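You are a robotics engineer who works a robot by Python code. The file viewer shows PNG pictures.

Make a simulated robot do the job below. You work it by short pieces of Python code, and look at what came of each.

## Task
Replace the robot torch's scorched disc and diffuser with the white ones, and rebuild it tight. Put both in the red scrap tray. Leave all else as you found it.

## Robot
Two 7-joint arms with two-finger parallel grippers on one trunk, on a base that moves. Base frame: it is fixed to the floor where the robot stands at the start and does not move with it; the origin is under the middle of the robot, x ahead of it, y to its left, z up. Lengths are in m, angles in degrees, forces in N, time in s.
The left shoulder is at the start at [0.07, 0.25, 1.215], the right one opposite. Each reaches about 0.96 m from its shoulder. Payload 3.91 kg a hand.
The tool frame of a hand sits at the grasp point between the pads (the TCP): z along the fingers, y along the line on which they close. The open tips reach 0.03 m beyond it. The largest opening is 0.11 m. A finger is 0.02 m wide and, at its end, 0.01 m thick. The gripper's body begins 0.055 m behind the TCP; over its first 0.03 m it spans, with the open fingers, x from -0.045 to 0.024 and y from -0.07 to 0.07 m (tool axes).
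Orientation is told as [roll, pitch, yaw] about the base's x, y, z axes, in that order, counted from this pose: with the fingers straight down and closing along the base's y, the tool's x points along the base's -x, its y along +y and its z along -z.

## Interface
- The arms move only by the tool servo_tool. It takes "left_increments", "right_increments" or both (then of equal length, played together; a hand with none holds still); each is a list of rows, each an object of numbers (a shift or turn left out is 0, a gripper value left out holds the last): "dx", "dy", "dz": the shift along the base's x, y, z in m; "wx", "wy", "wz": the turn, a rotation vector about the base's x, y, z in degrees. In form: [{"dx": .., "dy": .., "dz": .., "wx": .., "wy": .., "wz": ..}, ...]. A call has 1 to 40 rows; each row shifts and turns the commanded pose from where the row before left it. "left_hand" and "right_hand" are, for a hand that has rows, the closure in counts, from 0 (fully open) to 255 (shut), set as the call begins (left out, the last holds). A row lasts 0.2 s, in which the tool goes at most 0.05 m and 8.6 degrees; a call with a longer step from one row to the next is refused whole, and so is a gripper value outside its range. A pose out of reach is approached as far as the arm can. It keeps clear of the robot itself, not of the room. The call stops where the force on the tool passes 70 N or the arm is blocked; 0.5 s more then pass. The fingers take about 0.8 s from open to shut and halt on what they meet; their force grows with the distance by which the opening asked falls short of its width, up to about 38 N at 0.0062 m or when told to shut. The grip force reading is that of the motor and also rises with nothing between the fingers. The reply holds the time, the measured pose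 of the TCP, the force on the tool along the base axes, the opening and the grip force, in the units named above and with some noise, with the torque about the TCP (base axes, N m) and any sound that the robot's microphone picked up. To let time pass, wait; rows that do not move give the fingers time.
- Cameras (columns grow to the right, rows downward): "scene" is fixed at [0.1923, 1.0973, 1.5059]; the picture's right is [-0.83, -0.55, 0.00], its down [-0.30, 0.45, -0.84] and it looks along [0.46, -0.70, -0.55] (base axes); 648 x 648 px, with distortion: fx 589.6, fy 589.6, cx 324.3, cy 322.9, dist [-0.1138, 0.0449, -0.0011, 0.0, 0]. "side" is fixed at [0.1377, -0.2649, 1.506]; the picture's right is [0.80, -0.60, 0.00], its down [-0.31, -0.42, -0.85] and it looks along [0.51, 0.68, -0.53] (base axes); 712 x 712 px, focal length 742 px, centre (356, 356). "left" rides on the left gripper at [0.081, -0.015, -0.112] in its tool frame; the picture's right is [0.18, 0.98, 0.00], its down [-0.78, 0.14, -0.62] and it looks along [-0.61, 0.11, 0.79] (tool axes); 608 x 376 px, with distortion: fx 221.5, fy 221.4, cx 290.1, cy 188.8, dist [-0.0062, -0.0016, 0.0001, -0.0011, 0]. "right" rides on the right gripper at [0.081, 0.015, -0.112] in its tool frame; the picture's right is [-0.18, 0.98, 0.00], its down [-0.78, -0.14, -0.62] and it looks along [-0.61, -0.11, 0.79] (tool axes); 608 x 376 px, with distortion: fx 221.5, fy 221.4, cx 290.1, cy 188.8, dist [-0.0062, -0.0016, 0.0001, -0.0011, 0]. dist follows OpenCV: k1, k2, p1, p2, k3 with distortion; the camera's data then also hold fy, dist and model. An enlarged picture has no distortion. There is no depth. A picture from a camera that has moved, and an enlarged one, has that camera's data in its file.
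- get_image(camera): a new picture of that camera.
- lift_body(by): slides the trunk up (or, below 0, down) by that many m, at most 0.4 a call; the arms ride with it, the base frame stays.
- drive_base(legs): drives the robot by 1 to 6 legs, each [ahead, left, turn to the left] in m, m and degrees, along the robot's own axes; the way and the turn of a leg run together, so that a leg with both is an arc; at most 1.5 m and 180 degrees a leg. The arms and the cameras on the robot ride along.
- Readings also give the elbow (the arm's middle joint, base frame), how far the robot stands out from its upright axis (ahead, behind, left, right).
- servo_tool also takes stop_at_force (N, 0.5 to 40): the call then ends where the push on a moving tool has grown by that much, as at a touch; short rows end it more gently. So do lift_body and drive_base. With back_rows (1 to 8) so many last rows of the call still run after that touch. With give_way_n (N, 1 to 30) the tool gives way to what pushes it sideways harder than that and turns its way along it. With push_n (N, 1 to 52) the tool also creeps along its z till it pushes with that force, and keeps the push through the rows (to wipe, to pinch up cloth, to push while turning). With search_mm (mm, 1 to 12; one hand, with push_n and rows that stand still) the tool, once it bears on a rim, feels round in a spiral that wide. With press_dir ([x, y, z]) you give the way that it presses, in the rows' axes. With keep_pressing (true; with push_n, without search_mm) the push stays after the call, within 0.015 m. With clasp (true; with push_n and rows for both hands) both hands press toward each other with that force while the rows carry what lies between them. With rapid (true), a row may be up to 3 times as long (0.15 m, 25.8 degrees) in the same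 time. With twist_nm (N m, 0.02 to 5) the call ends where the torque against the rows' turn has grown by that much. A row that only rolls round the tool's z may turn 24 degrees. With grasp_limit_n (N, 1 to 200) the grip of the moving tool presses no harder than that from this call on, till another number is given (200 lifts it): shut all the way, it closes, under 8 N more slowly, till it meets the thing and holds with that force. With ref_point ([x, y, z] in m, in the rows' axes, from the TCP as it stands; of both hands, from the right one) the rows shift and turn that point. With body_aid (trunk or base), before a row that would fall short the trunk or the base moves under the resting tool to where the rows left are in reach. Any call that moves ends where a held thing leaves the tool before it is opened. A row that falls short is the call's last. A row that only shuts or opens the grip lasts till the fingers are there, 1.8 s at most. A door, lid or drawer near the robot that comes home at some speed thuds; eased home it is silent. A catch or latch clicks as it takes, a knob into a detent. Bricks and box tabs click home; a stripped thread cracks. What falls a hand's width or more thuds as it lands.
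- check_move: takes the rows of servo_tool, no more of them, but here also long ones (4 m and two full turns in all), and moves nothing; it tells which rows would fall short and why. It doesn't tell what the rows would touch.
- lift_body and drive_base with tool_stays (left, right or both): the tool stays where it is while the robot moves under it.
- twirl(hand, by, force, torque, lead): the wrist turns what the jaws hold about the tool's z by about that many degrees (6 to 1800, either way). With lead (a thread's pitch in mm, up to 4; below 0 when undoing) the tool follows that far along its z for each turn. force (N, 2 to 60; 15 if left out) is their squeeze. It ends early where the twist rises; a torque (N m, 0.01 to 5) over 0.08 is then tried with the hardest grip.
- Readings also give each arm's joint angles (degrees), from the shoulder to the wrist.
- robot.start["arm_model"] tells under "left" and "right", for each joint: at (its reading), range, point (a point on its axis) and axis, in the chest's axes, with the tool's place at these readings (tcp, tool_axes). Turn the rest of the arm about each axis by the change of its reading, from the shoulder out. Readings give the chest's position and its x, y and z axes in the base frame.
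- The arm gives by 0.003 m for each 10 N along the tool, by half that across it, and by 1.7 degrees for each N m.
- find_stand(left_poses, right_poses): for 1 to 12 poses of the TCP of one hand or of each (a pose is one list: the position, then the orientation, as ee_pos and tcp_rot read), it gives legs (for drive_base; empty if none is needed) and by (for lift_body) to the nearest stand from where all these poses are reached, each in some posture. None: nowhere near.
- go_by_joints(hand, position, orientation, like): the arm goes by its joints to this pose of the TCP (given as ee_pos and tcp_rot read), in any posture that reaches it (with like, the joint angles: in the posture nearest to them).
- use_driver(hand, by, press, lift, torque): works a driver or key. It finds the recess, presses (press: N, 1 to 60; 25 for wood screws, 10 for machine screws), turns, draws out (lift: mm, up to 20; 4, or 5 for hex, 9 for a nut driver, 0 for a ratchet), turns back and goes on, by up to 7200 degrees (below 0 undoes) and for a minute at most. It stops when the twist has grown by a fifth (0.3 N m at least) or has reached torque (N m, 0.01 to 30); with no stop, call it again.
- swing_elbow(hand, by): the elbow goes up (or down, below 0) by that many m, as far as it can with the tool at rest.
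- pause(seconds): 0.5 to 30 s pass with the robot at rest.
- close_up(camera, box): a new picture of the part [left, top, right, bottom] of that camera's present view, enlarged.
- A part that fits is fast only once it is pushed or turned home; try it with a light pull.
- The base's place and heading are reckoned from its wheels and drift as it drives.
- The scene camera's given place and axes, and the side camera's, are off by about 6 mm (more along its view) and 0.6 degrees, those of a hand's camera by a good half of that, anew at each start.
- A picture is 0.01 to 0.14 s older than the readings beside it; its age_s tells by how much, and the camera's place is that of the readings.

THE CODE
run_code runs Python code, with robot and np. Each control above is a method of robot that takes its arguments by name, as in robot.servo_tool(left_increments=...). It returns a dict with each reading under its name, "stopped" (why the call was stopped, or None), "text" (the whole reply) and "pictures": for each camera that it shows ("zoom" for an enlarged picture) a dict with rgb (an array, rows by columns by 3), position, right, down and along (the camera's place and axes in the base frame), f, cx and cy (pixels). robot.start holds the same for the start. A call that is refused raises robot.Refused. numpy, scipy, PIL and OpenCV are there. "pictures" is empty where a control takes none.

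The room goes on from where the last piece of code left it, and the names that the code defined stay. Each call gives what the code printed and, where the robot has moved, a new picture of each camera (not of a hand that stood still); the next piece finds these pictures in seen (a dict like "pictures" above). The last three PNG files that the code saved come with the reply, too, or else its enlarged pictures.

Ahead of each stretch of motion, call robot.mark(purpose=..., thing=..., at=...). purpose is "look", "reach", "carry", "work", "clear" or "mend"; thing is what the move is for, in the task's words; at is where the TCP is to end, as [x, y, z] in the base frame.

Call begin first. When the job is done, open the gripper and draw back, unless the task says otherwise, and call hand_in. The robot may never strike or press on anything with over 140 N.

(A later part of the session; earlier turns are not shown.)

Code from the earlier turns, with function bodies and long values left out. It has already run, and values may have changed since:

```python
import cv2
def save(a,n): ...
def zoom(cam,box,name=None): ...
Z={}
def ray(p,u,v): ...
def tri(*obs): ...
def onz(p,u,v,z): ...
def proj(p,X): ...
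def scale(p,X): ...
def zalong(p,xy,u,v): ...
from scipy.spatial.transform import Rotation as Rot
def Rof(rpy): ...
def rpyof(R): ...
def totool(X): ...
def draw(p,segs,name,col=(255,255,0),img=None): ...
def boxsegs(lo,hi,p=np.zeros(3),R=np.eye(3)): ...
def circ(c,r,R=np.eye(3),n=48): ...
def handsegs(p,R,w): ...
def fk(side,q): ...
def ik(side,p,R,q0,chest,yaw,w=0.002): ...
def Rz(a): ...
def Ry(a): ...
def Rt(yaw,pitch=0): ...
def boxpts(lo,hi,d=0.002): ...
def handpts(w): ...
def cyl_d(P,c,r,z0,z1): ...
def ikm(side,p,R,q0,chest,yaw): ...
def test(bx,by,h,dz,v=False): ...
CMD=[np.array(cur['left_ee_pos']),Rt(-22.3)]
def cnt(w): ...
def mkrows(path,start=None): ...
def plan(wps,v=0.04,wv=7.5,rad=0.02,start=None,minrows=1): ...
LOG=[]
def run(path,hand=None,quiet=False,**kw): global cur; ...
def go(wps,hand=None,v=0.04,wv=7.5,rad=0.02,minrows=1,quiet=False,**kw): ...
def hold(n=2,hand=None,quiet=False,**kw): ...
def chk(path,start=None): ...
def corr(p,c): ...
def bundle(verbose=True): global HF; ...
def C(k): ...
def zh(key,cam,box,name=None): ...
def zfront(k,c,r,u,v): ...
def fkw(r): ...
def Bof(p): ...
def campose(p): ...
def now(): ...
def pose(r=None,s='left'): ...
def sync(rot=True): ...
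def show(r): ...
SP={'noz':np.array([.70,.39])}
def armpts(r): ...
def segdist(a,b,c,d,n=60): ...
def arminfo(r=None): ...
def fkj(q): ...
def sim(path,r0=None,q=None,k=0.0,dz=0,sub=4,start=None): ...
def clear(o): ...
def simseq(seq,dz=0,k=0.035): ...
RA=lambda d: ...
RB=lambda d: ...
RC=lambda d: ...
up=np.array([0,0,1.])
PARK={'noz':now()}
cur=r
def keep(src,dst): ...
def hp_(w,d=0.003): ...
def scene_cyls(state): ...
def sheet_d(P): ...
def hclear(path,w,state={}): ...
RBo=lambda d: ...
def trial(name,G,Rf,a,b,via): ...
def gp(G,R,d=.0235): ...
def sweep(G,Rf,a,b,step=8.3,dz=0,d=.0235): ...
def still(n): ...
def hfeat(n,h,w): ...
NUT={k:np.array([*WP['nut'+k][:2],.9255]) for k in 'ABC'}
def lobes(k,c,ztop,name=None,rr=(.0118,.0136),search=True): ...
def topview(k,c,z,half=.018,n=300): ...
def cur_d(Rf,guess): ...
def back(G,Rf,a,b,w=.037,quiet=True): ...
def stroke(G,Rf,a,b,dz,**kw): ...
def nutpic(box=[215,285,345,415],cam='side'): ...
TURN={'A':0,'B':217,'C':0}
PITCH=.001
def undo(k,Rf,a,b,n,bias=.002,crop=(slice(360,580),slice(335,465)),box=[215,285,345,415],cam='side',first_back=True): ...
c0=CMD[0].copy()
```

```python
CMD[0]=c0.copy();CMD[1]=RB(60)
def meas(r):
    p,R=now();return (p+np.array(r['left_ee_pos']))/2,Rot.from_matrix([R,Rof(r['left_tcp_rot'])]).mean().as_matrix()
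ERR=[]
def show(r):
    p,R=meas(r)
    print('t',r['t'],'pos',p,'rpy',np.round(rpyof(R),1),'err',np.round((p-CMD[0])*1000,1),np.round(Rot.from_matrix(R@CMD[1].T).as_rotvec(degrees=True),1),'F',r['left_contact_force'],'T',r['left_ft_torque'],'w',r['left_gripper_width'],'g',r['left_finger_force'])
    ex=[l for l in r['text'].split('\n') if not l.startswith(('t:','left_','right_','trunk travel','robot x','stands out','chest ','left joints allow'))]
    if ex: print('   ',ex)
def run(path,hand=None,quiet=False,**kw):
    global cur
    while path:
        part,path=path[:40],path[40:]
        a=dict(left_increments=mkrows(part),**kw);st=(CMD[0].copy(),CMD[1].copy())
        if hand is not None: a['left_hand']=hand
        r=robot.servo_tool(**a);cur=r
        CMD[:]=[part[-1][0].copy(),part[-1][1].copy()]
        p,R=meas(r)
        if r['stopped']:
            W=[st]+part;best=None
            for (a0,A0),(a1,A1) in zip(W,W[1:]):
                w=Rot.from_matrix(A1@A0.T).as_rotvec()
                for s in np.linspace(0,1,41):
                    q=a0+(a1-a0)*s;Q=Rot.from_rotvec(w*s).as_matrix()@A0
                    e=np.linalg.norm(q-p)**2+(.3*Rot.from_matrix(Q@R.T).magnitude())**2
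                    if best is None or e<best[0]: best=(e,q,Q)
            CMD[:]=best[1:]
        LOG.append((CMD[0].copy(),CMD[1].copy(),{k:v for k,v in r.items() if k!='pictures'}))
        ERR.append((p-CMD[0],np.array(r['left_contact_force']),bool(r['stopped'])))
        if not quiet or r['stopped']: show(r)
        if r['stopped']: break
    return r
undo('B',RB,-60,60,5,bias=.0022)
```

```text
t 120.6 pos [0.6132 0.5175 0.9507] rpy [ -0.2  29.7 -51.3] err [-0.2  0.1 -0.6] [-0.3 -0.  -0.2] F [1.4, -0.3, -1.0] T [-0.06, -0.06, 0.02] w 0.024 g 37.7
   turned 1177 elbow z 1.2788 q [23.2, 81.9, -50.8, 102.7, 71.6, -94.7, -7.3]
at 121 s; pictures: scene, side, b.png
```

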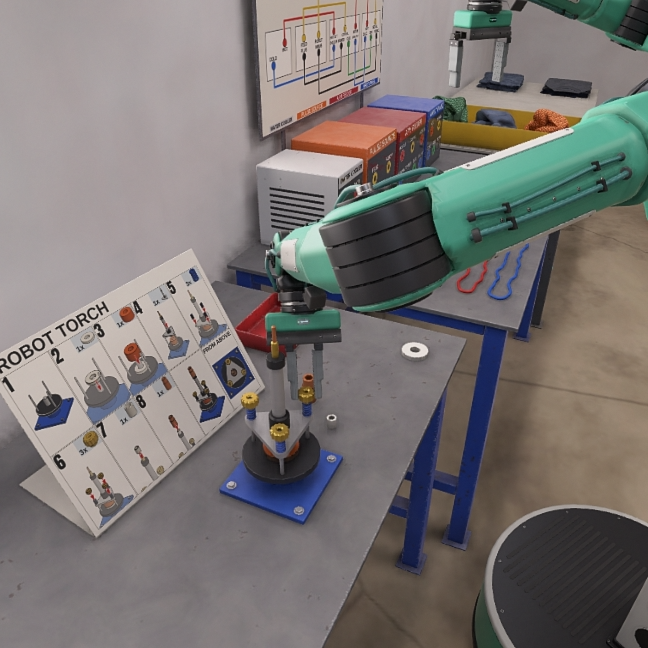

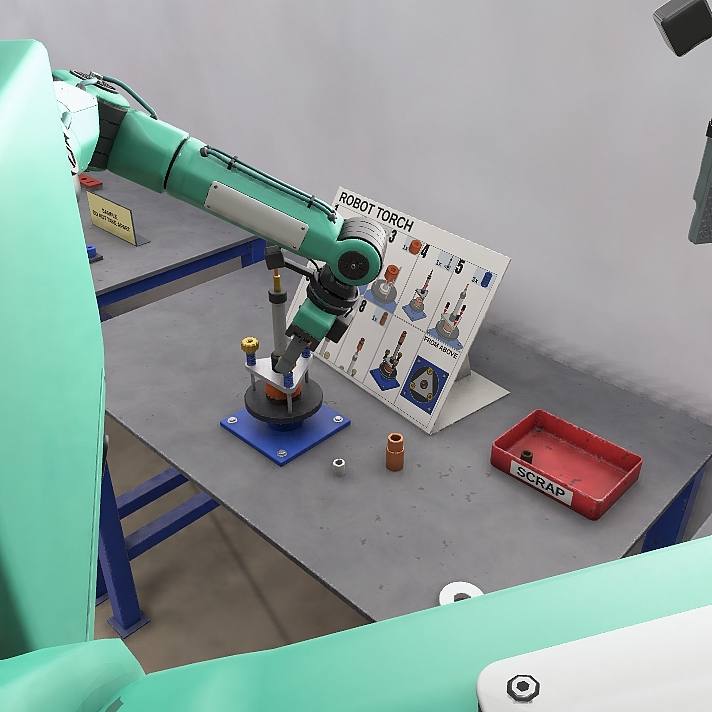

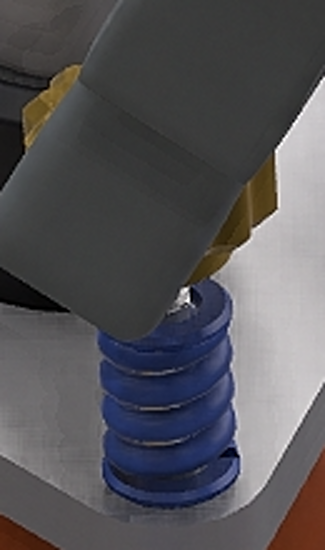

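```python
def Gof(d=.0235): return CMD[0]+CMD[1]@[0,0,d]
ZT=.7797
def setdown(n=.009,f=2.5): return go([(CMD[0]-up*n,CMD[1])],v=.0025,stop_at_force=f)
G=Gof();print(G)
SP['nutB']=np.array([.55,.445])
path=plan([gp(G+up*.03,RB(60)),gp([.565,.465,.93],RB(60)),gp([*SP['nutB'],.87],RB(60)),gp([*SP['nutB'],ZT+.0135+.004],RB(60))],v=.035,rad=.012)
path=[gp(G+up*.008,RB(60))]+path
print(np.array([p+R@[0,0,.0235] for p,R in path]));chk(path);print(clear(sim(path,k=.06)),hclear(path,.026,{'skip':'B'}))
robot.mark(purpose="carry",thing="front right thumb nut",at=list(map(float,path[-1][0])))
r=run(path);arminfo()
r=setdown()
PARK['nutB']=(CMD[0].copy(),CMD[1].copy());print(Gof())
zh('t2','left',[210,70,380,190],'a.png');zh('t','scene',[245,345,365,465],'b.png');_=zh('t3','side',[235,335,355,455],'c.png')
```

```text
[0.606  0.5265 0.931 ]
[[0.606  0.5265 0.939 ]
 [0.606  0.5265 0.9475]
 [0.5977 0.514  0.9547]
 [0.5808 0.4886 0.9419]
 [0.565  0.4652 0.9268]
 [0.5568 0.4541 0.8974]
 [0.5504 0.4455 0.8665]
 [0.55   0.445  0.8336]
 [0.55   0.445  0.8088]
 [0.55   0.445  0.7972]]
every row is in reach
((np.float64(0.057), 'fore', 'neck', 0), 'margin 16', 'err 0.0', 'end q', array([ 15,  65, -52,  99,  58, -92,   3]), array([0.42, 0.62, 1.16])) (0.0147, 'fing', 'neck', 1.0)
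t 123.0 pos [0.559  0.4361 0.8185] rpy [ -0.1  29.7 -51.3] err [1.6 0.3 0.9] [-0.3 -0.2 -0.3] F [-1.0, -0.1, -0.6] T [-0.03, 0.01, -0.02] w 0.024 g 37.7
q [17.7, 66.1, -56.3, 99.7, 59.5, -90.8, 4.2] elbow [0.4212, 0.6134, 1.1725] chest z 1.339 forearm-neck 0.134
t 124.4 pos [0.5591 0.4363 0.8132] rpy [ -0.1  29.7 -51.3] err [ 1.7  0.4 -0. ] [-0.3 -0.1 -0.2] F [-0.3, -0.2, 0.3] T [0.01, 0.0, -0.02] w 0.024 g 38.0
    ["stopped in row 4 (left hand): the force on the tool changed by as much as was asked; the commanded pose now lies on the row's line, as far along as the tool got"]
[0.55   0.445  0.7929]
at 124 s; pictures: scene, left, side, a.png, b.png, c.png
```

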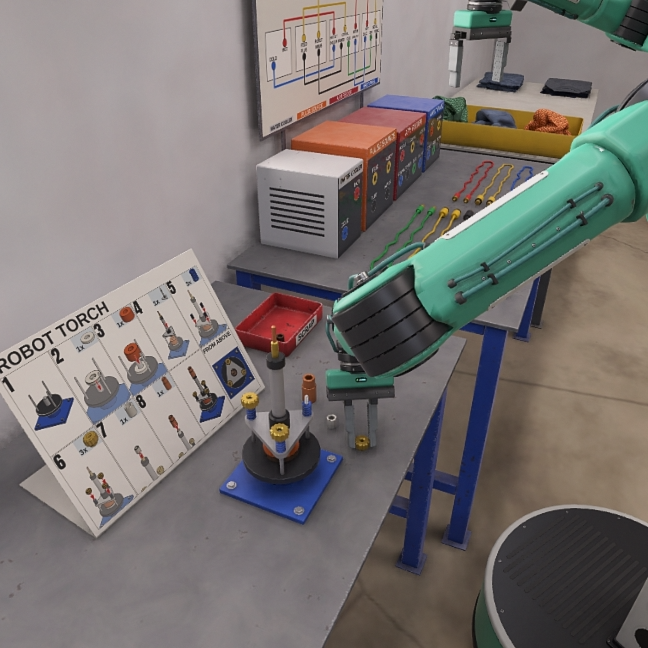

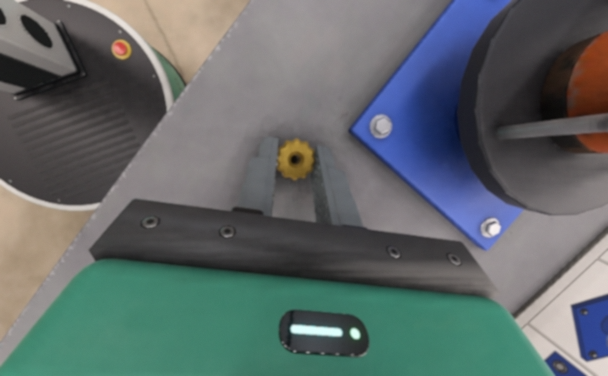

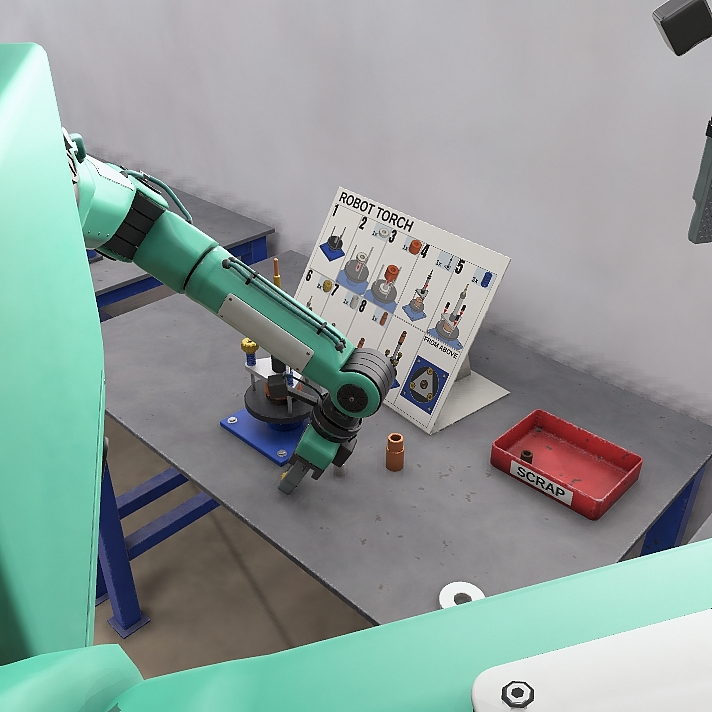

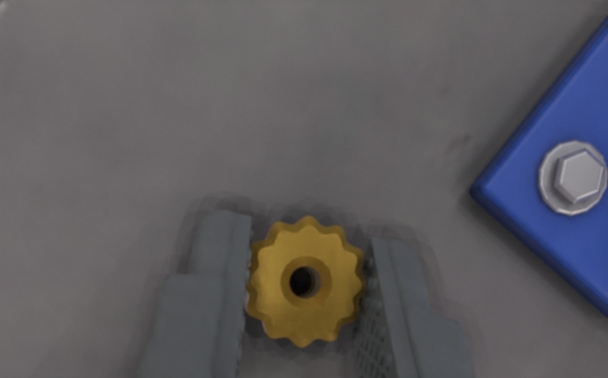

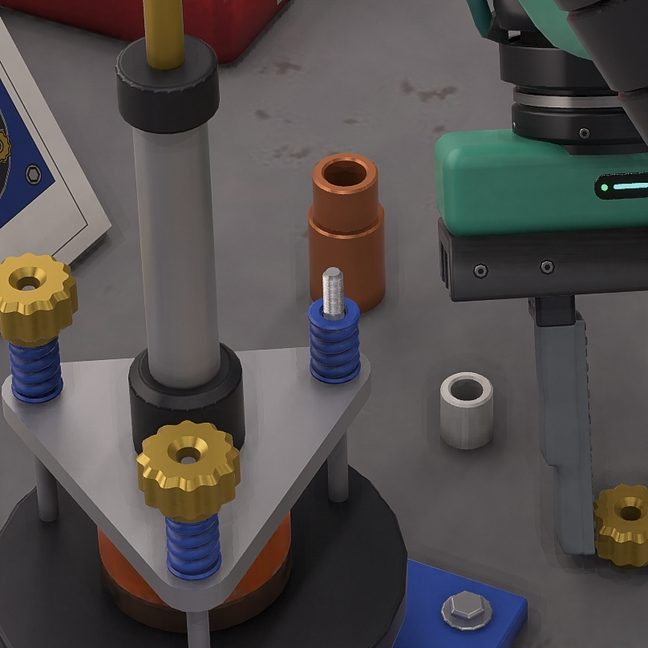

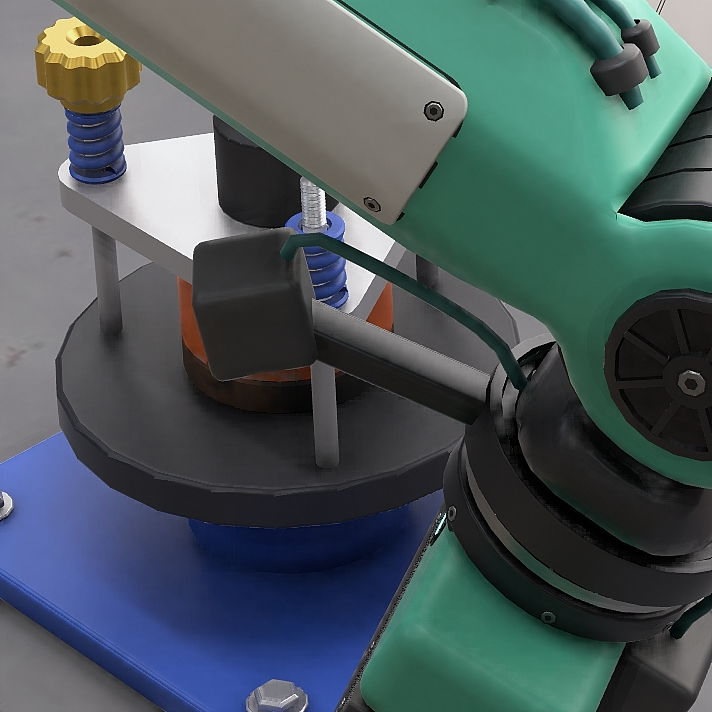

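```python
keep('t','studBc')
print('stud top',zalong(C('studBc'),NUT['B'],333,271),'spring top',zalong(C('studBc'),NUT['B'],334,312),'stud dia',20*scale(C('studBc'),NUT['B']),'bore',27*scale(C('studBc'),NUT['B']))
SPR={k:np.array([*NUT[k][:2],.9045]) for k in 'ABC'}
G=Gof()
path=still(2)+plan([gp(G+up*.05,RB(60)),gp([.575,.48,.945],RB(60)),gp(SPR['B']+up*.045,RB(60)),gp(SPR['B'],RB(60))],v=.035,rad=.012);chk(path)
print(np.array([p+R@[0,0,.0235] for p,R in path]));print(clear(sim(path,k=.06)),hclear(path,.034,{'skip':'B'}))
robot.mark(purpose="reach",thing="front right spring",at=list(map(float,path[-1][0])))
r=run(path,hand=cnt(.034))
zh('t2','left',[210,70,380,190],'a.png');zh('t','scene',[265,355,385,475],'b.png');_=zh('t3','side',[215,285,345,415],'c.png')
```

```text
stud top 0.9270436259360852 spring top 0.9117552028654438 stud dia 0.0057438684561601705 bore 0.00775422241581623
every row is in reach
[[0.55   0.445  0.7929]
 [0.55   0.445  0.7929]
 [0.55   0.445  0.8103]
 [0.5506 0.4458 0.8416]
 [0.5576 0.4557 0.874 ]
 [0.5655 0.4667 0.9062]
 [0.5735 0.478  0.938 ]
 [0.5904 0.503  0.9472]
 [0.6057 0.526  0.9422]
 [0.606  0.5265 0.9167]
 [0.606  0.5265 0.9045]]
((np.float64(0.036), 'fore', 'neck', 10), 'margin 15', 'err 0.1', 'end q', array([ 18,  78, -46, 100,  68, -95,  -8]), array([0.41, 0.65, 1.25])) (0.0055, 'fing', 'collar', 10.0)
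t 127.1 pos [0.6138 0.5202 0.925 ] rpy [ -0.2  29.9 -51.4] err [0.4 2.8 0.1] [-0.2  0.1 -0.3] F [-0.6, 0.2, -0.3] T [0.02, 0.0, -0.03] w 0.034 g 0.1
at 127 s; pictures: scene, left, side, a.png, b.png, c.png
```

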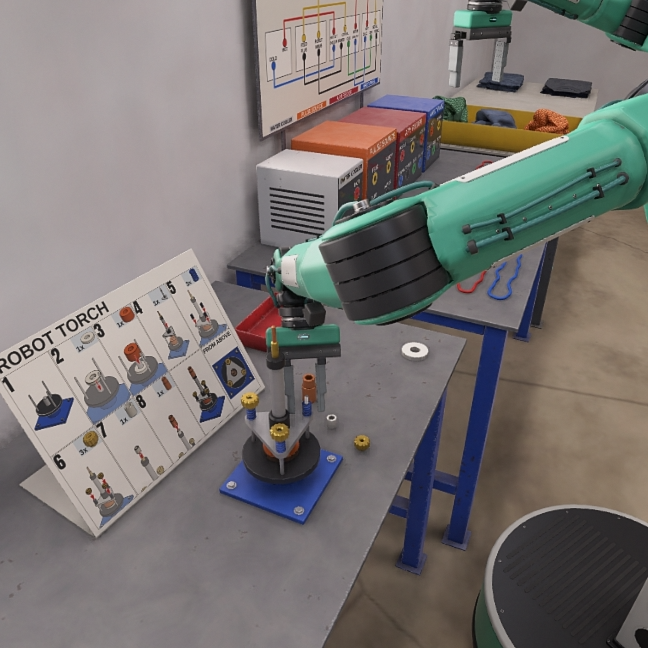

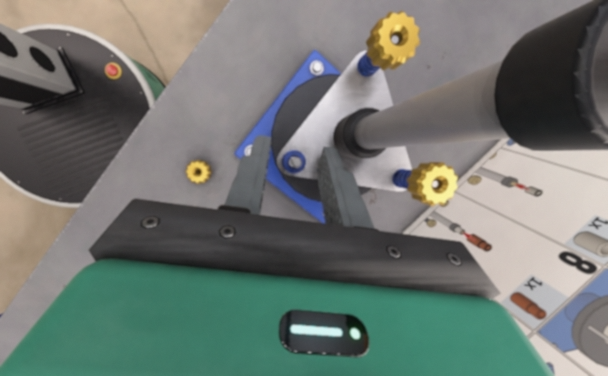

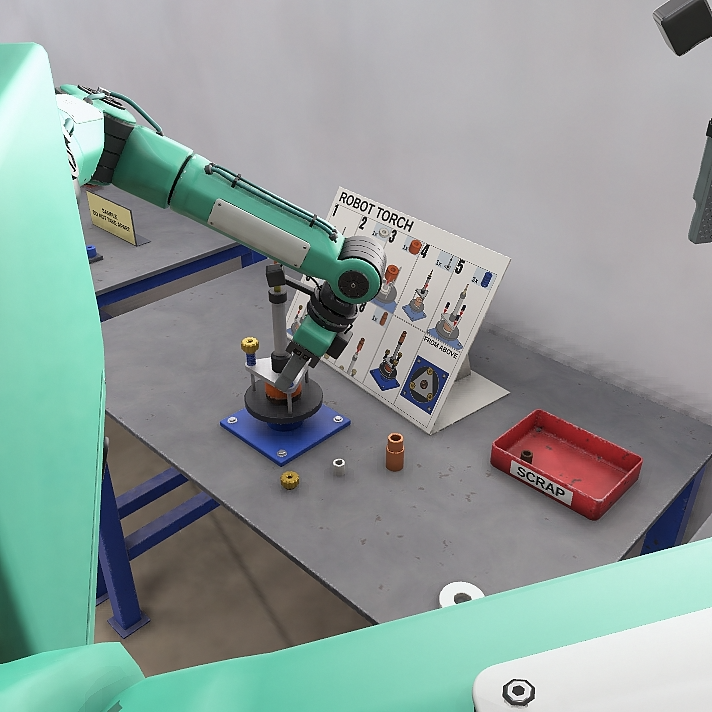

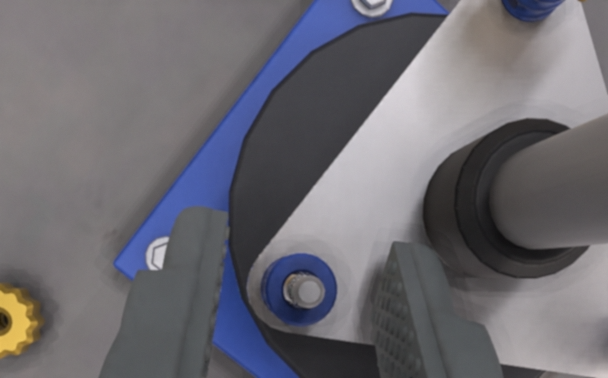

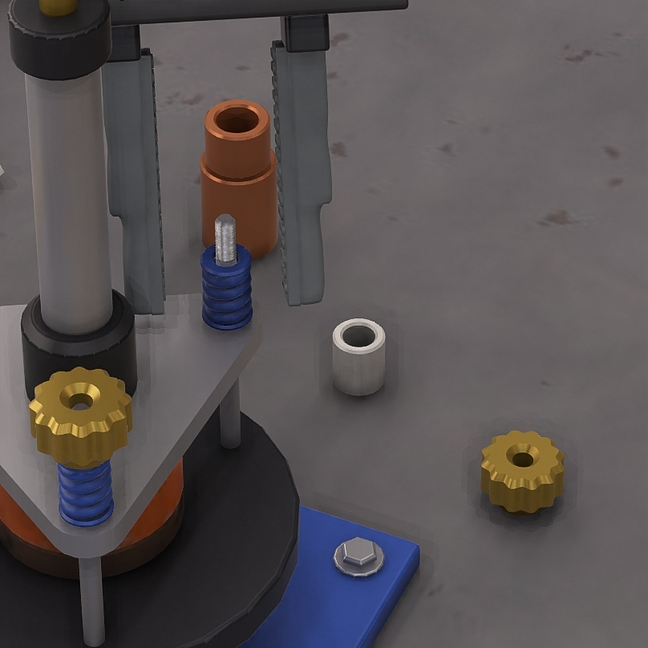

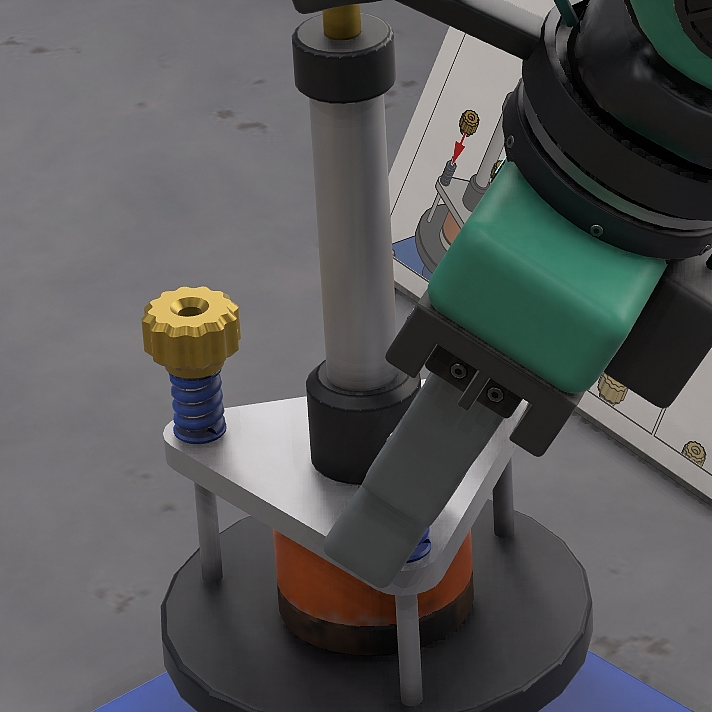

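```python
keep('t','nutBc');print('nut B parked',onz(C('nutBc'),523,457,ZT+.0187))
r=hold(3,hand=255,grasp_limit_n=18)
zh('t2','left',[210,70,380,190],'a.png');keep('t2','sprB_in')
SP['sprB']=np.array([.56,.385])
G=Gof()
robot.mark(purpose="carry",thing="front right spring",at=list(map(float,gp([*SP['sprB'],.795],RB(60))[0])))
r=go([gp(G+up*.042,RB(60))],v=.01)
zh('t','scene',[265,345,385,465],'b.png');_=zh('t2','left',[210,70,380,190],'c.png')
```

```text
nut B parked [0.5503 0.4455 0.7984]
t 129.0 pos [0.6136 0.5193 0.9246] rpy [ -0.   29.8 -51.2] err [ 0.1  2.  -0.3] [-0.1 -0.1 -0.2] F [0.1, -1.4, 0.0] T [-0.04, 0.0, -0.02] w 0.0134 g 16.0
t 130.7 pos [0.6143 0.5185 0.9665] rpy [ -0.2  29.9 -51.3] err [ 0.9  1.2 -0.3] [-0.2  0.1 -0.2] F [-0.4, -0.3, 0.7] T [0.02, 0.01, -0.02] w 0.0134 g 16.4
at 131 s; pictures: scene, left, side, a.png, b.png, c.png
```

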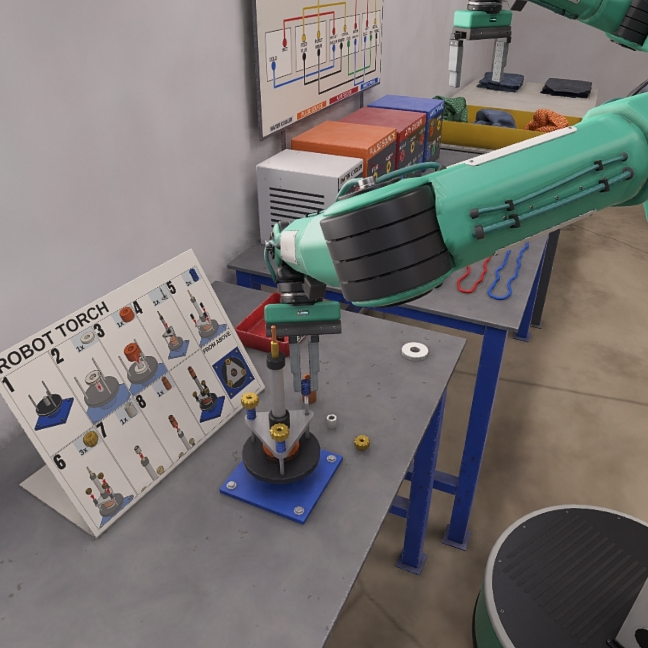

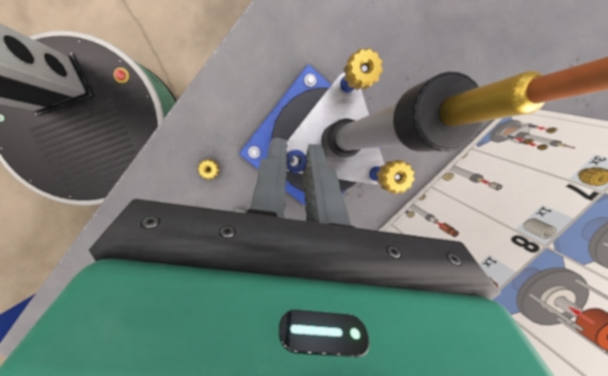

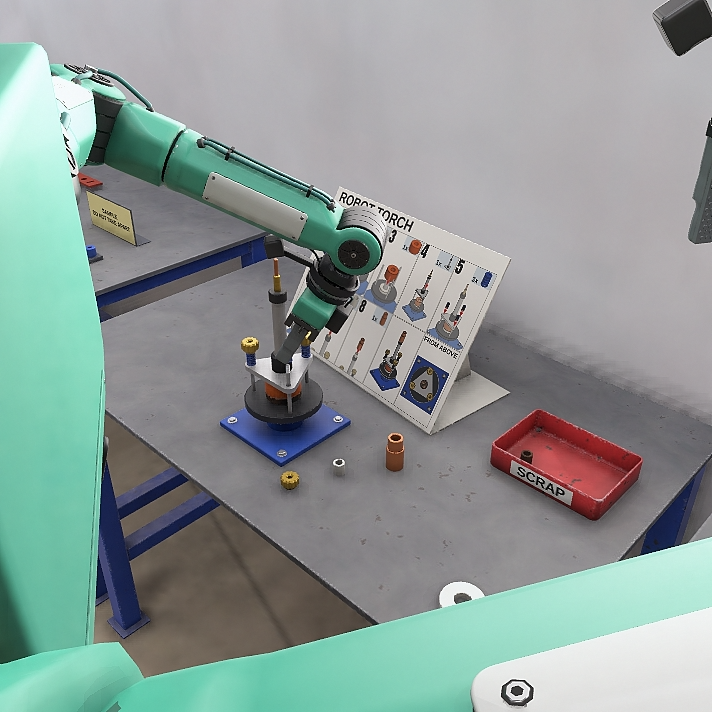

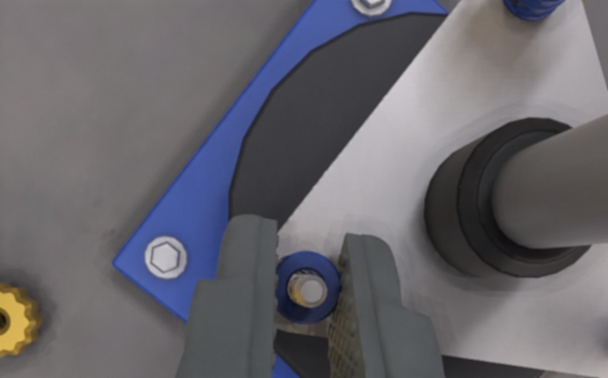

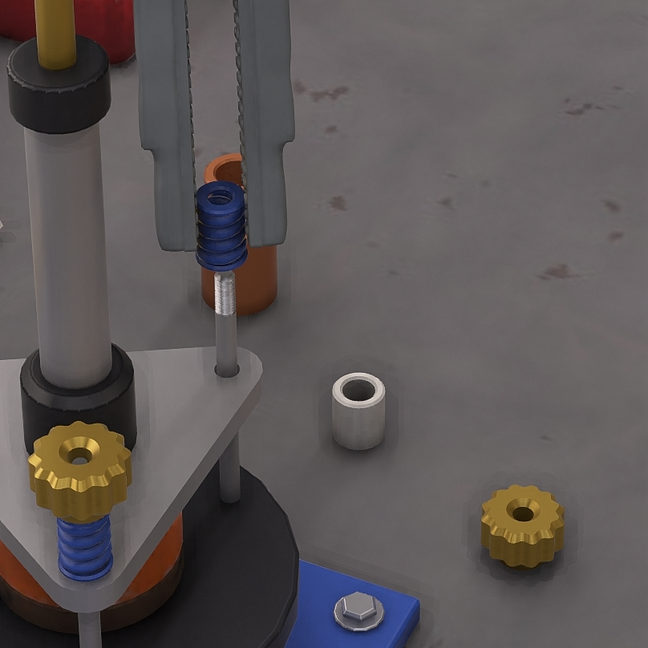

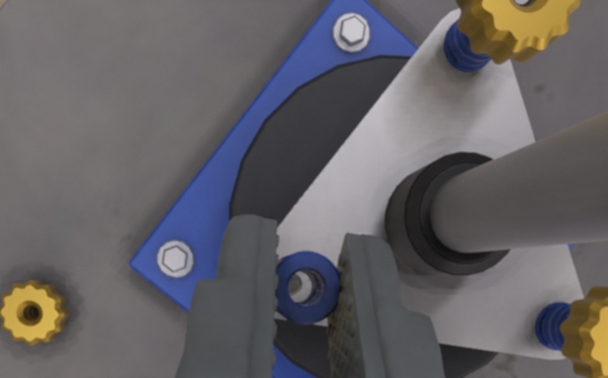

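```python
keep('t2','sprB_ref');G=Gof()
path=plan([gp(G+[-.005,-.012,.008],RB(60)),gp([*SP['sprB']+[.005,.02],.90],RB(60)),gp([*SP['sprB'],.85],RB(60)),gp([*SP['sprB'],ZT+.0145+.004],RB(60))],v=.035,rad=.012)
chk(path);print(clear(sim(path,k=.06)),hclear(path,.014,{'skip':'B'}));print(np.array([p+R@[0,0,.0235] for p,R in path[:4]]))
r=run(path);r=setdown(f=2)
PARK['sprB']=(CMD[0].copy(),CMD[1].copy());print(Gof())
zh('t2','left',[210,70,380,190],'a.png');_=zh('t','scene',[310,365,430,485],'b.png')
```

```text
every row is in reach
((np.float64(0.071), 'fore', 'neck', 0), 'margin 10', 'err 0.1', 'end q', array([ 20,  58, -53,  98,  57, -99,   6]), array([0.43, 0.58, 1.13])) (0.0341, 'fing', 'neck', 0.0)
[[0.6007 0.5133 0.9529]
 [0.5922 0.4877 0.9412]
 [0.5829 0.4593 0.927 ]
 [0.5735 0.4308 0.9128]]
t 132.8 pos [0.5672 0.378  0.818 ] rpy [ -0.2  29.9 -51.2] err [-0.2  2.2 -0.5] [-0.2  0.  -0.1] F [0.9, 0.0, -0.7] T [0.0, -0.03, -0.02] w 0.0134 g 16.2
t 134.0 pos [0.5683 0.3765 0.8143] rpy [ -0.2  29.9 -51.2] err [0.9 0.6 0. ] [-0.2  0.1 -0.1] F [0.5, -0.2, -0.5] T [-0.03, 0.0, -0.01] w 0.0134 g 16.2
    ["stopped in row 4 (left hand): the force on the tool changed by as much as was asked; the commanded pose now lies on the row's line, as far along as the tool got"]
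[0.56  0.385 0.794]
at 134 s; pictures: scene, left, side, a.png, b.png
```

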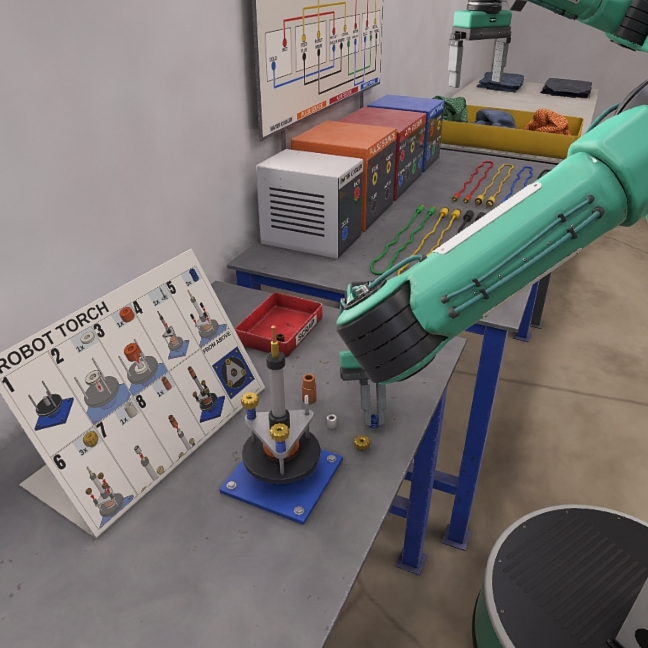

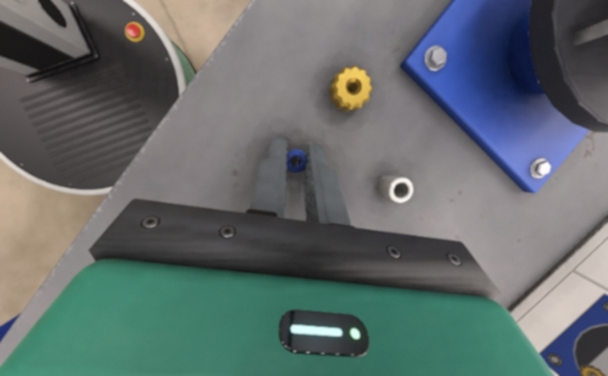

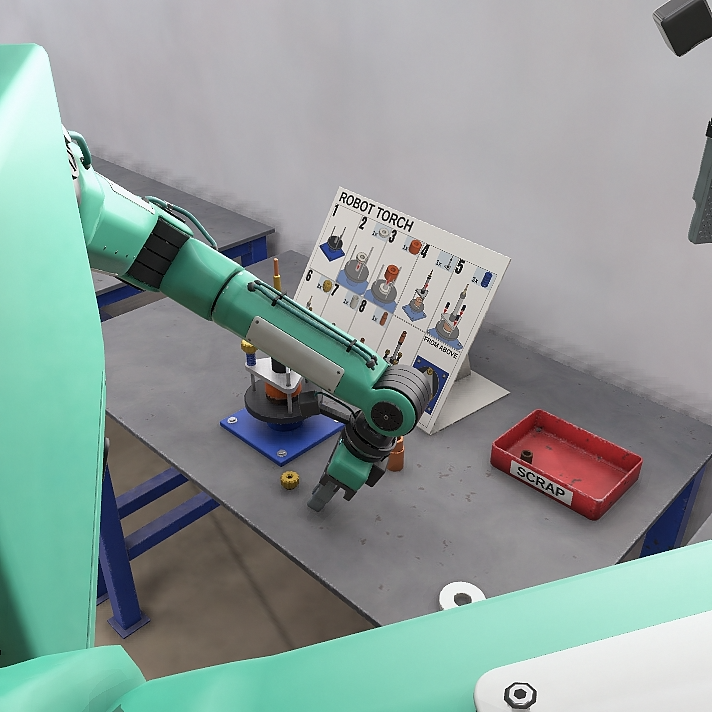

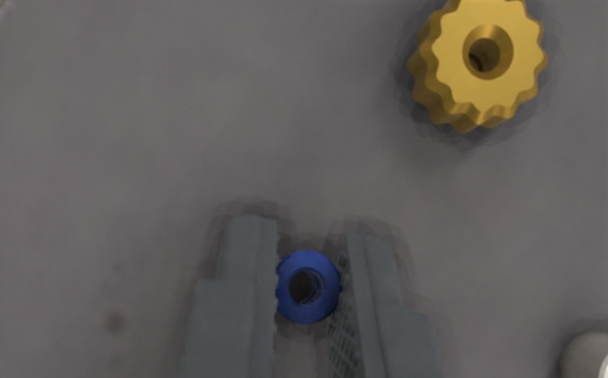

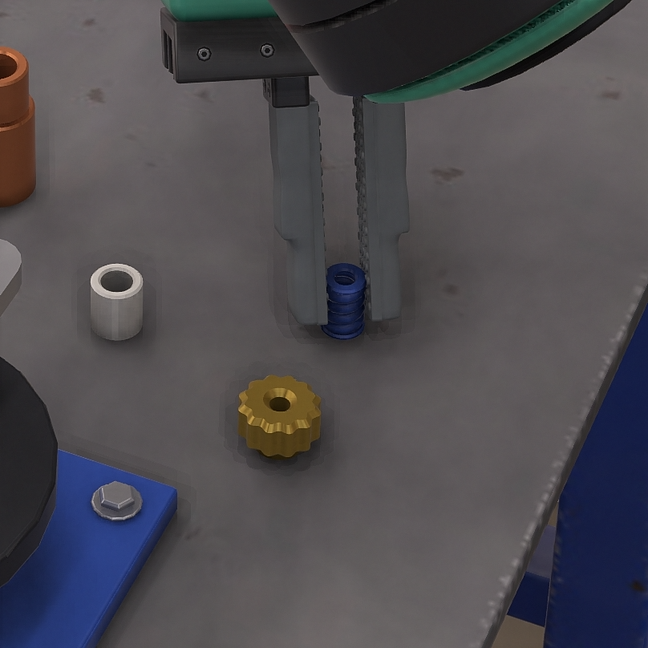

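```python
G=Gof()
pathA=still(2)+plan([gp(G+up*.04,RB(60)),gp([.52,.50,.97],Rt(-70,5)),gp([.545,.63,.985],Rt(-105,-25)),gp(NUT['A']+.03*up,RA(-62))],wv=7.8,rad=.03)
o=sim(pathA,k=.05);print(len(pathA),clear(o),hclear(pathA,.03,{'skip':'B'}));chk(pathA)
p2=plan([gp(NUT['A'],RA(-62))],start=pathA[-1],v=.008)+sweep(NUT['A'],RA,-62,62)+sweep(NUT['A'],RA,62,-62)
o2=sim(p2,q=o[-1][0],k=.05);print(clear(o2),hclear(p2,.038,{'skip':'AB'}));print(np.round([x[0] for x in o2[::3]]))
chk((pathA[2:]+p2)[::2])
```

```text
17 ((np.float64(0.083), 'fore', 'neck', 10), 'margin 16', 'err 0.0', 'end q', array([  45,  100,  -87,   83,  135,  -66, -129]), array([0.35, 0.69, 1.37])) (0.0135, 'fing', 'neck', 16.0)
every row is in reach
((np.float64(0.081), 'fore', 'neck', 34), 'margin 0', 'err 4.7', 'end q', array([  87,   99, -124,   80,  128,  -69, -127]), array([0.33, 0.7 , 1.33])) (0.0096, 'fing', 'neck', 34.0)
[[  44.  100.  -87.   82.  136.  -66. -130.]
 [  42.   97.  -87.   81.  137.  -64. -132.]
 [  40.  100.  -89.   84.  146.  -55. -124.]
 [  42.  105.  -95.   91.  155.  -39. -110.]
 [  46.  108. -101.   99.  157.  -22.  -92.]
 [  38.  110.  -97.  107.  150.   -3.  -62.]
 [   4.  110.  -72.  114.  162.   18.  -43.]
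 [   2.  111.  -72.  112.  141.   15.  -29.]
 [  70.  113. -117.  105.  114.  -18.  -42.]
 [  87.  114. -124.   96.  124.  -39.  -76.]
 [  92.  109. -127.   88.  127.  -55.  -99.]
 [  90.  101. -126.   82.  128.  -66. -120.]]
every row is in reach
at 134 s; pictures: scene, side
```

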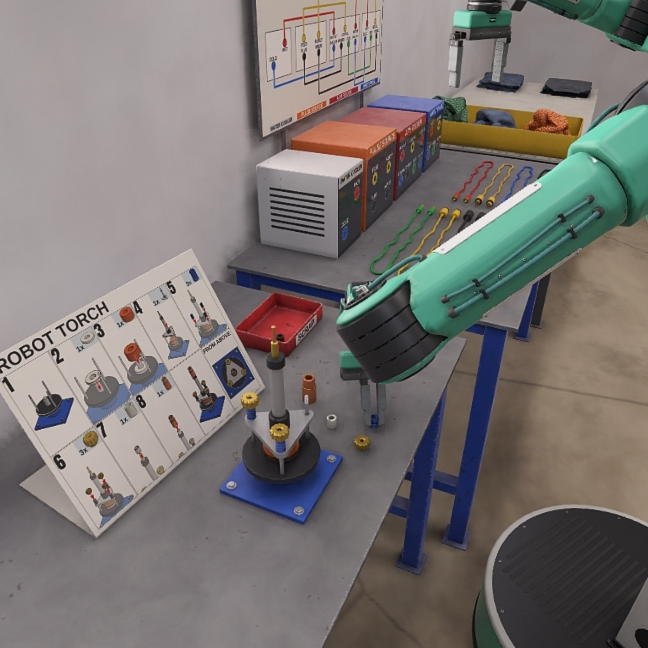

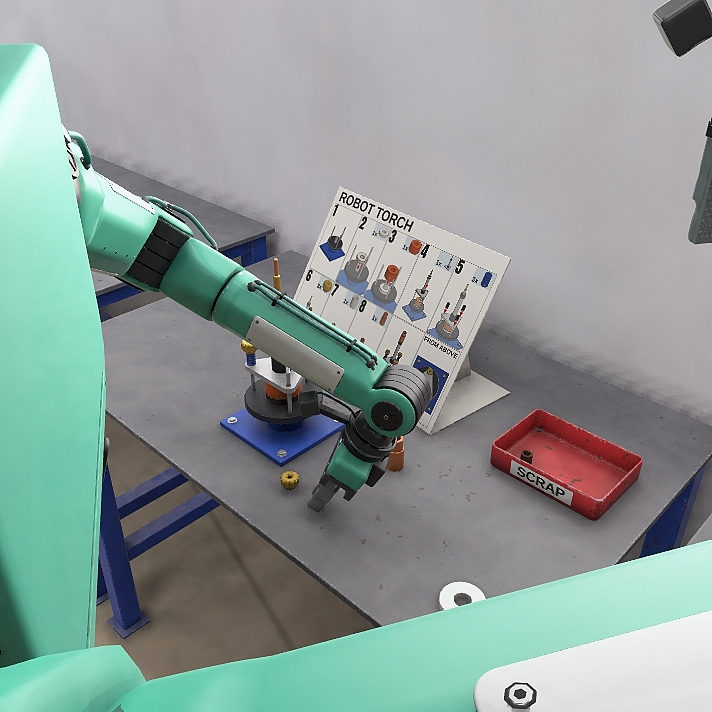

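```python
robot.mark(purpose="reach",thing="front left thumb nut",at=list(map(float,gp(NUT['A'],RA(-62))[0])))
r=run(pathA,hand=cnt(.036),grasp_limit_n=200);arminfo()
def swingq(q,by):
    q=np.array(q,float);p0,R0_,P0_,J=fkj(q);z0=P0_[3][2]
    for i in range(3000):
        p,R,P,J=fkj(q)
        if abs(P[3][2]-z0)>=abs(by): break
        n=np.linalg.svd(J)[2][-1]
        if (fkj(q+n*.1)[2][3][2]-P[3][2])*by<0: n=-n
        e=np.r_[p0-p,Rot.from_matrix(R0_@R.T).as_rotvec()];q=q+n*.5+np.degrees(np.linalg.pinv(J)@e)
    return q
p2=plan([gp(NUT['A'],RA(-62))],v=.008)+sweep(NUT['A'],RA,-62,62)+sweep(NUT['A'],RA,62,-62)
for by in (0,-.08,-.12,-.16,-.2):
    q=swingq(r['left_joint angles'],by) if by else r['left_joint angles']
    o2=sim(p2,q=q,k=0.0);Q=np.array([x[0] for x in o2]);print(by,np.round(q),clear(o2),'J6',Q[:,5].min().round(),Q[:,5].max().round(),'dq',np.abs(np.diff(Q,axis=0)).max().round())
_=zh('t','scene',[310,365,430,485],'b.png')
```

```text
t 138.1 pos [0.5972 0.6232 0.9782] rpy [   0.2  -30.2 -113.4] err [0.4 0.3 2.3] [-0.2 -0.1 -0.3] F [0.0, 0.0, 0.2] T [0.02, -0.02, -0.02] w 0.0351 g 0.1
q [40.1, 100.5, -82.9, 83.4, 136.7, -65.7, -130.2] elbow [0.345, 0.6893, 1.3816] chest z 1.3376 forearm-neck 0.156
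0 [  40.  100.  -83.   83.  137.  -66. -130.] ((np.float64(0.081), 'fore', 'neck', 34), 'margin 0', 'err 7.4', 'end q', array([  84,   98, -122,   80,  128,  -68, -127]), array([0.34, 0.7 , 1.33])) J6 -68.0 24.0 dq 24.0
-0.08 [ 106.  105. -130.   83.  117.  -78. -120.] ((np.float64(0.081), 'fore', 'neck', 34), 'margin 9', 'err 0.0', 'end q', array([ 103,  101, -136,   80,  123,  -72, -124]), array([0.32, 0.7 , 1.31])) J6 -77.0 -18.0 dq 25.0
-0.12 [ 122.  110. -137.   83.  109.  -85. -117.] ((np.float64(0.081), 'fore', 'neck', 34), 'margin 0', 'err 0.0', 'end q', array([ 123,  107, -146,   80,  113,  -79, -121]), array([0.3 , 0.7 , 1.27])) J6 -84.0 -40.0 dq 15.0
-0.16 [ 133.  115. -140.   83.  102.  -92. -116.] ((np.float64(0.081), 'fore', 'neck', 19), 'margin 0', 'err 2.6', 'end q', array([ 135,  113, -147,   80,  103,  -87, -118]), array([0.28, 0.69, 1.22])) J6 -91.0 -56.0 dq 11.0
-0.2 [ 142.  120. -140.   83.   94.  -99. -115.] ((np.float64(0.078), 'fore', 'neck', 19), 'margin 0', 'err 9.4', 'end q', array([ 139,  116, -147,   80,  100,  -89, -118]), array([0.28, 0.68, 1.2 ])) J6 -98.0 -60.0 dq 12.0
at 138 s; pictures: scene, left, side, b.png
```

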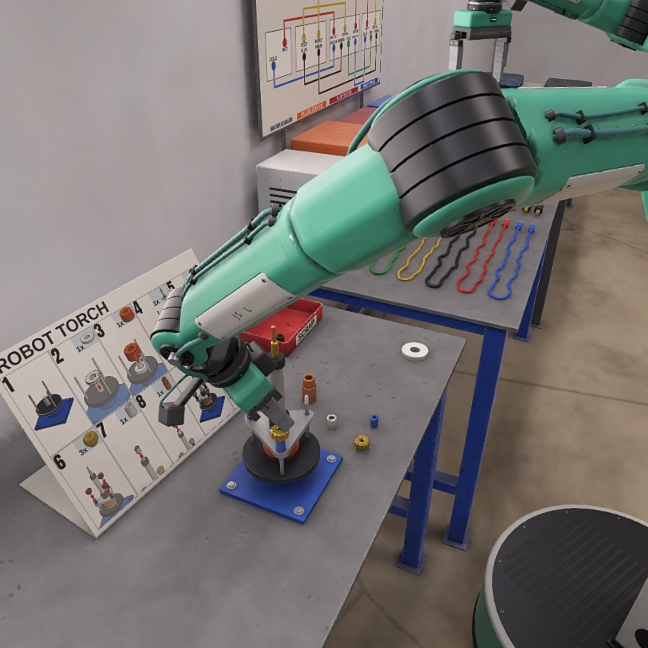

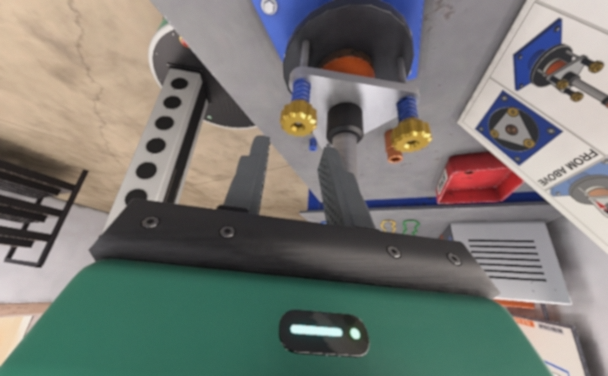

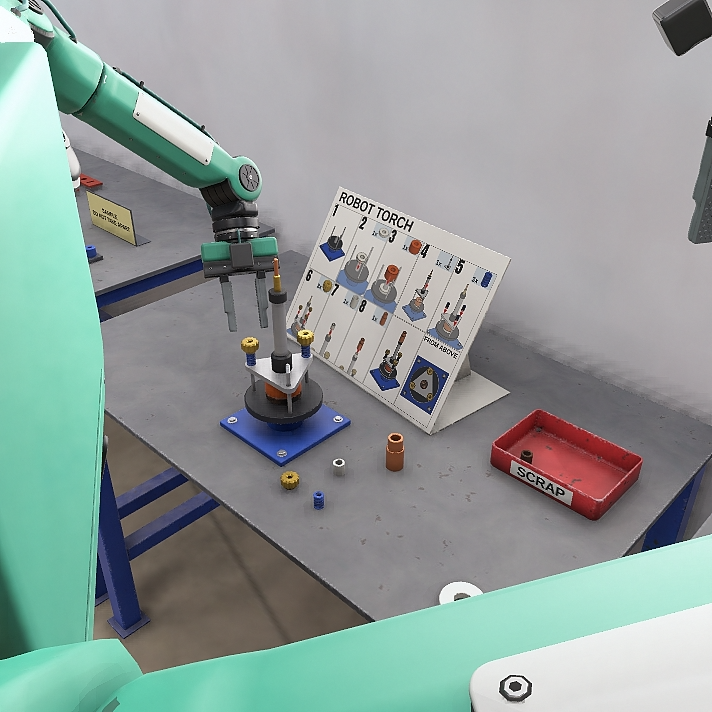

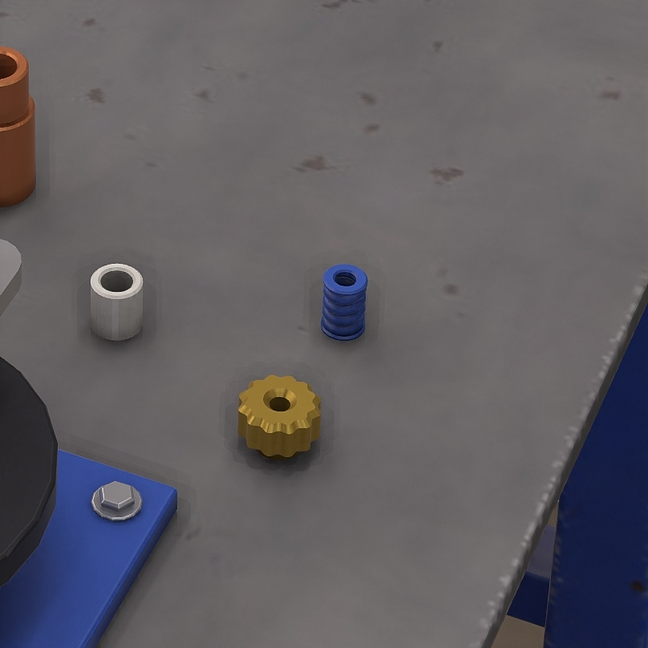

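```python
keep('t','sprBc');print('spring B parked',onz(C('sprBc'),345,278,ZT+.0222))
def tr(dz,a,b,Rf=RA,G=NUT['A'],k=0.02):
    o=sim([(CMD[0]+[0,0,dz*(1-s)],CMD[1]) for s in np.linspace(.1,1,10)],k=k,dz=dz);q=o[-1][0]
    p2=plan([gp(G,Rf(a))],v=.008)+(sweep(G,Rf,a,b)+sweep(G,Rf,b,a))*2
    o2=sim(p2,q=q,k=k,dz=dz);Q=np.array([x[0] for x in o2]);print(dz,a,b,np.round(q),clear(o2),'J6',Q[:,5].min().round(),Q[:,5].max().round(),'dq',np.abs(np.diff(Q,axis=0)).max(0).round())
for dz in (-.08,-.12,-.16,-.2,-.25): tr(dz,-62,62)
tr(0,-62,10);tr(-.12,-62,40)
```

```text
spring B parked [0.5603 0.3863 0.8019]
-0.08 -62 62 [  43.  106.  -77.   88.  134.  -73. -125.] ((np.float64(0.081), 'fore', 'neck', 64), 'margin 0', 'err 0.9', 'end q', array([  77,  104, -104,   86,  124,  -77, -120]), array([0.3 , 0.7 , 1.27])) J6 -77.0 22.0 dq [29.  3. 15.  3. 18. 16. 19.]
-0.12 -62 62 [  45.  109.  -74.   89.  134.  -77. -122.] ((np.float64(0.081), 'fore', 'neck', 64), 'margin 7', 'err 0.1', 'end q', array([  75,  107,  -97,   88,  123,  -82, -118]), array([0.29, 0.71, 1.24])) J6 -82.0 21.0 dq [35.  5. 15.  3. 15. 22. 21.]
-0.16 -62 62 [  46.  111.  -71.   90.  134.  -82. -120.] ((np.float64(0.079), 'fore', 'neck', 64), 'margin 9', 'err 2.0', 'end q', array([-19, 127, -53,  89,   0,  64,  24]), array([0.43, 0.58, 1.39])) J6 -85.0 64.0 dq [18.  4.  7.  3. 25. 18. 30.]
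-0.2 -62 62 [  47.  113.  -67.   90.  134.  -87. -117.] ((np.float64(0.081), 'fore', 'neck', 64), 'margin 4', 'err 0.0', 'end q', array([  73,  110,  -84,   90,  124,  -91, -113]), array([0.27, 0.71, 1.17])) J6 -91.0 7.0 dq [13.  4.  4.  3. 15. 10. 25.]
-0.25 -62 62 [  48.  115.  -61.   90.  134.  -93. -114.] ((np.float64(0.081), 'fore', 'neck', 64), 'margin 0', 'err 0.0', 'end q', array([  74,  110,  -77,   90,  124,  -98, -109]), array([0.26, 0.71, 1.13])) J6 -98.0 -4.0 dq [12.  4.  3.  3.  9.  9. 17.]
0 -62 10 [  39.  100.  -83.   83.  137.  -66. -130.] ((np.float64(0.081), 'fore', 'neck', 40), 'margin 0', 'err 0.1', 'end q', array([  56,   97,  -99,   80,  135,  -65, -130]), array([0.35, 0.69, 1.35])) J6 -65.0 -17.0 dq [3. 2. 2. 3. 4. 6. 7.]
-0.12 -62 40 [  45.  109.  -74.   89.  134.  -77. -122.] ((np.float64(0.081), 'fore', 'neck', 56), 'margin 20', 'err 0.0', 'end q', array([  73,  107,  -96,   88,  124,  -81, -118]), array([0.29, 0.71, 1.24])) J6 -81.0 -1.0 dq [20.  2.  9.  3.  6. 13. 16.]
at 138 s; pictures: none, as the robot has not moved
```

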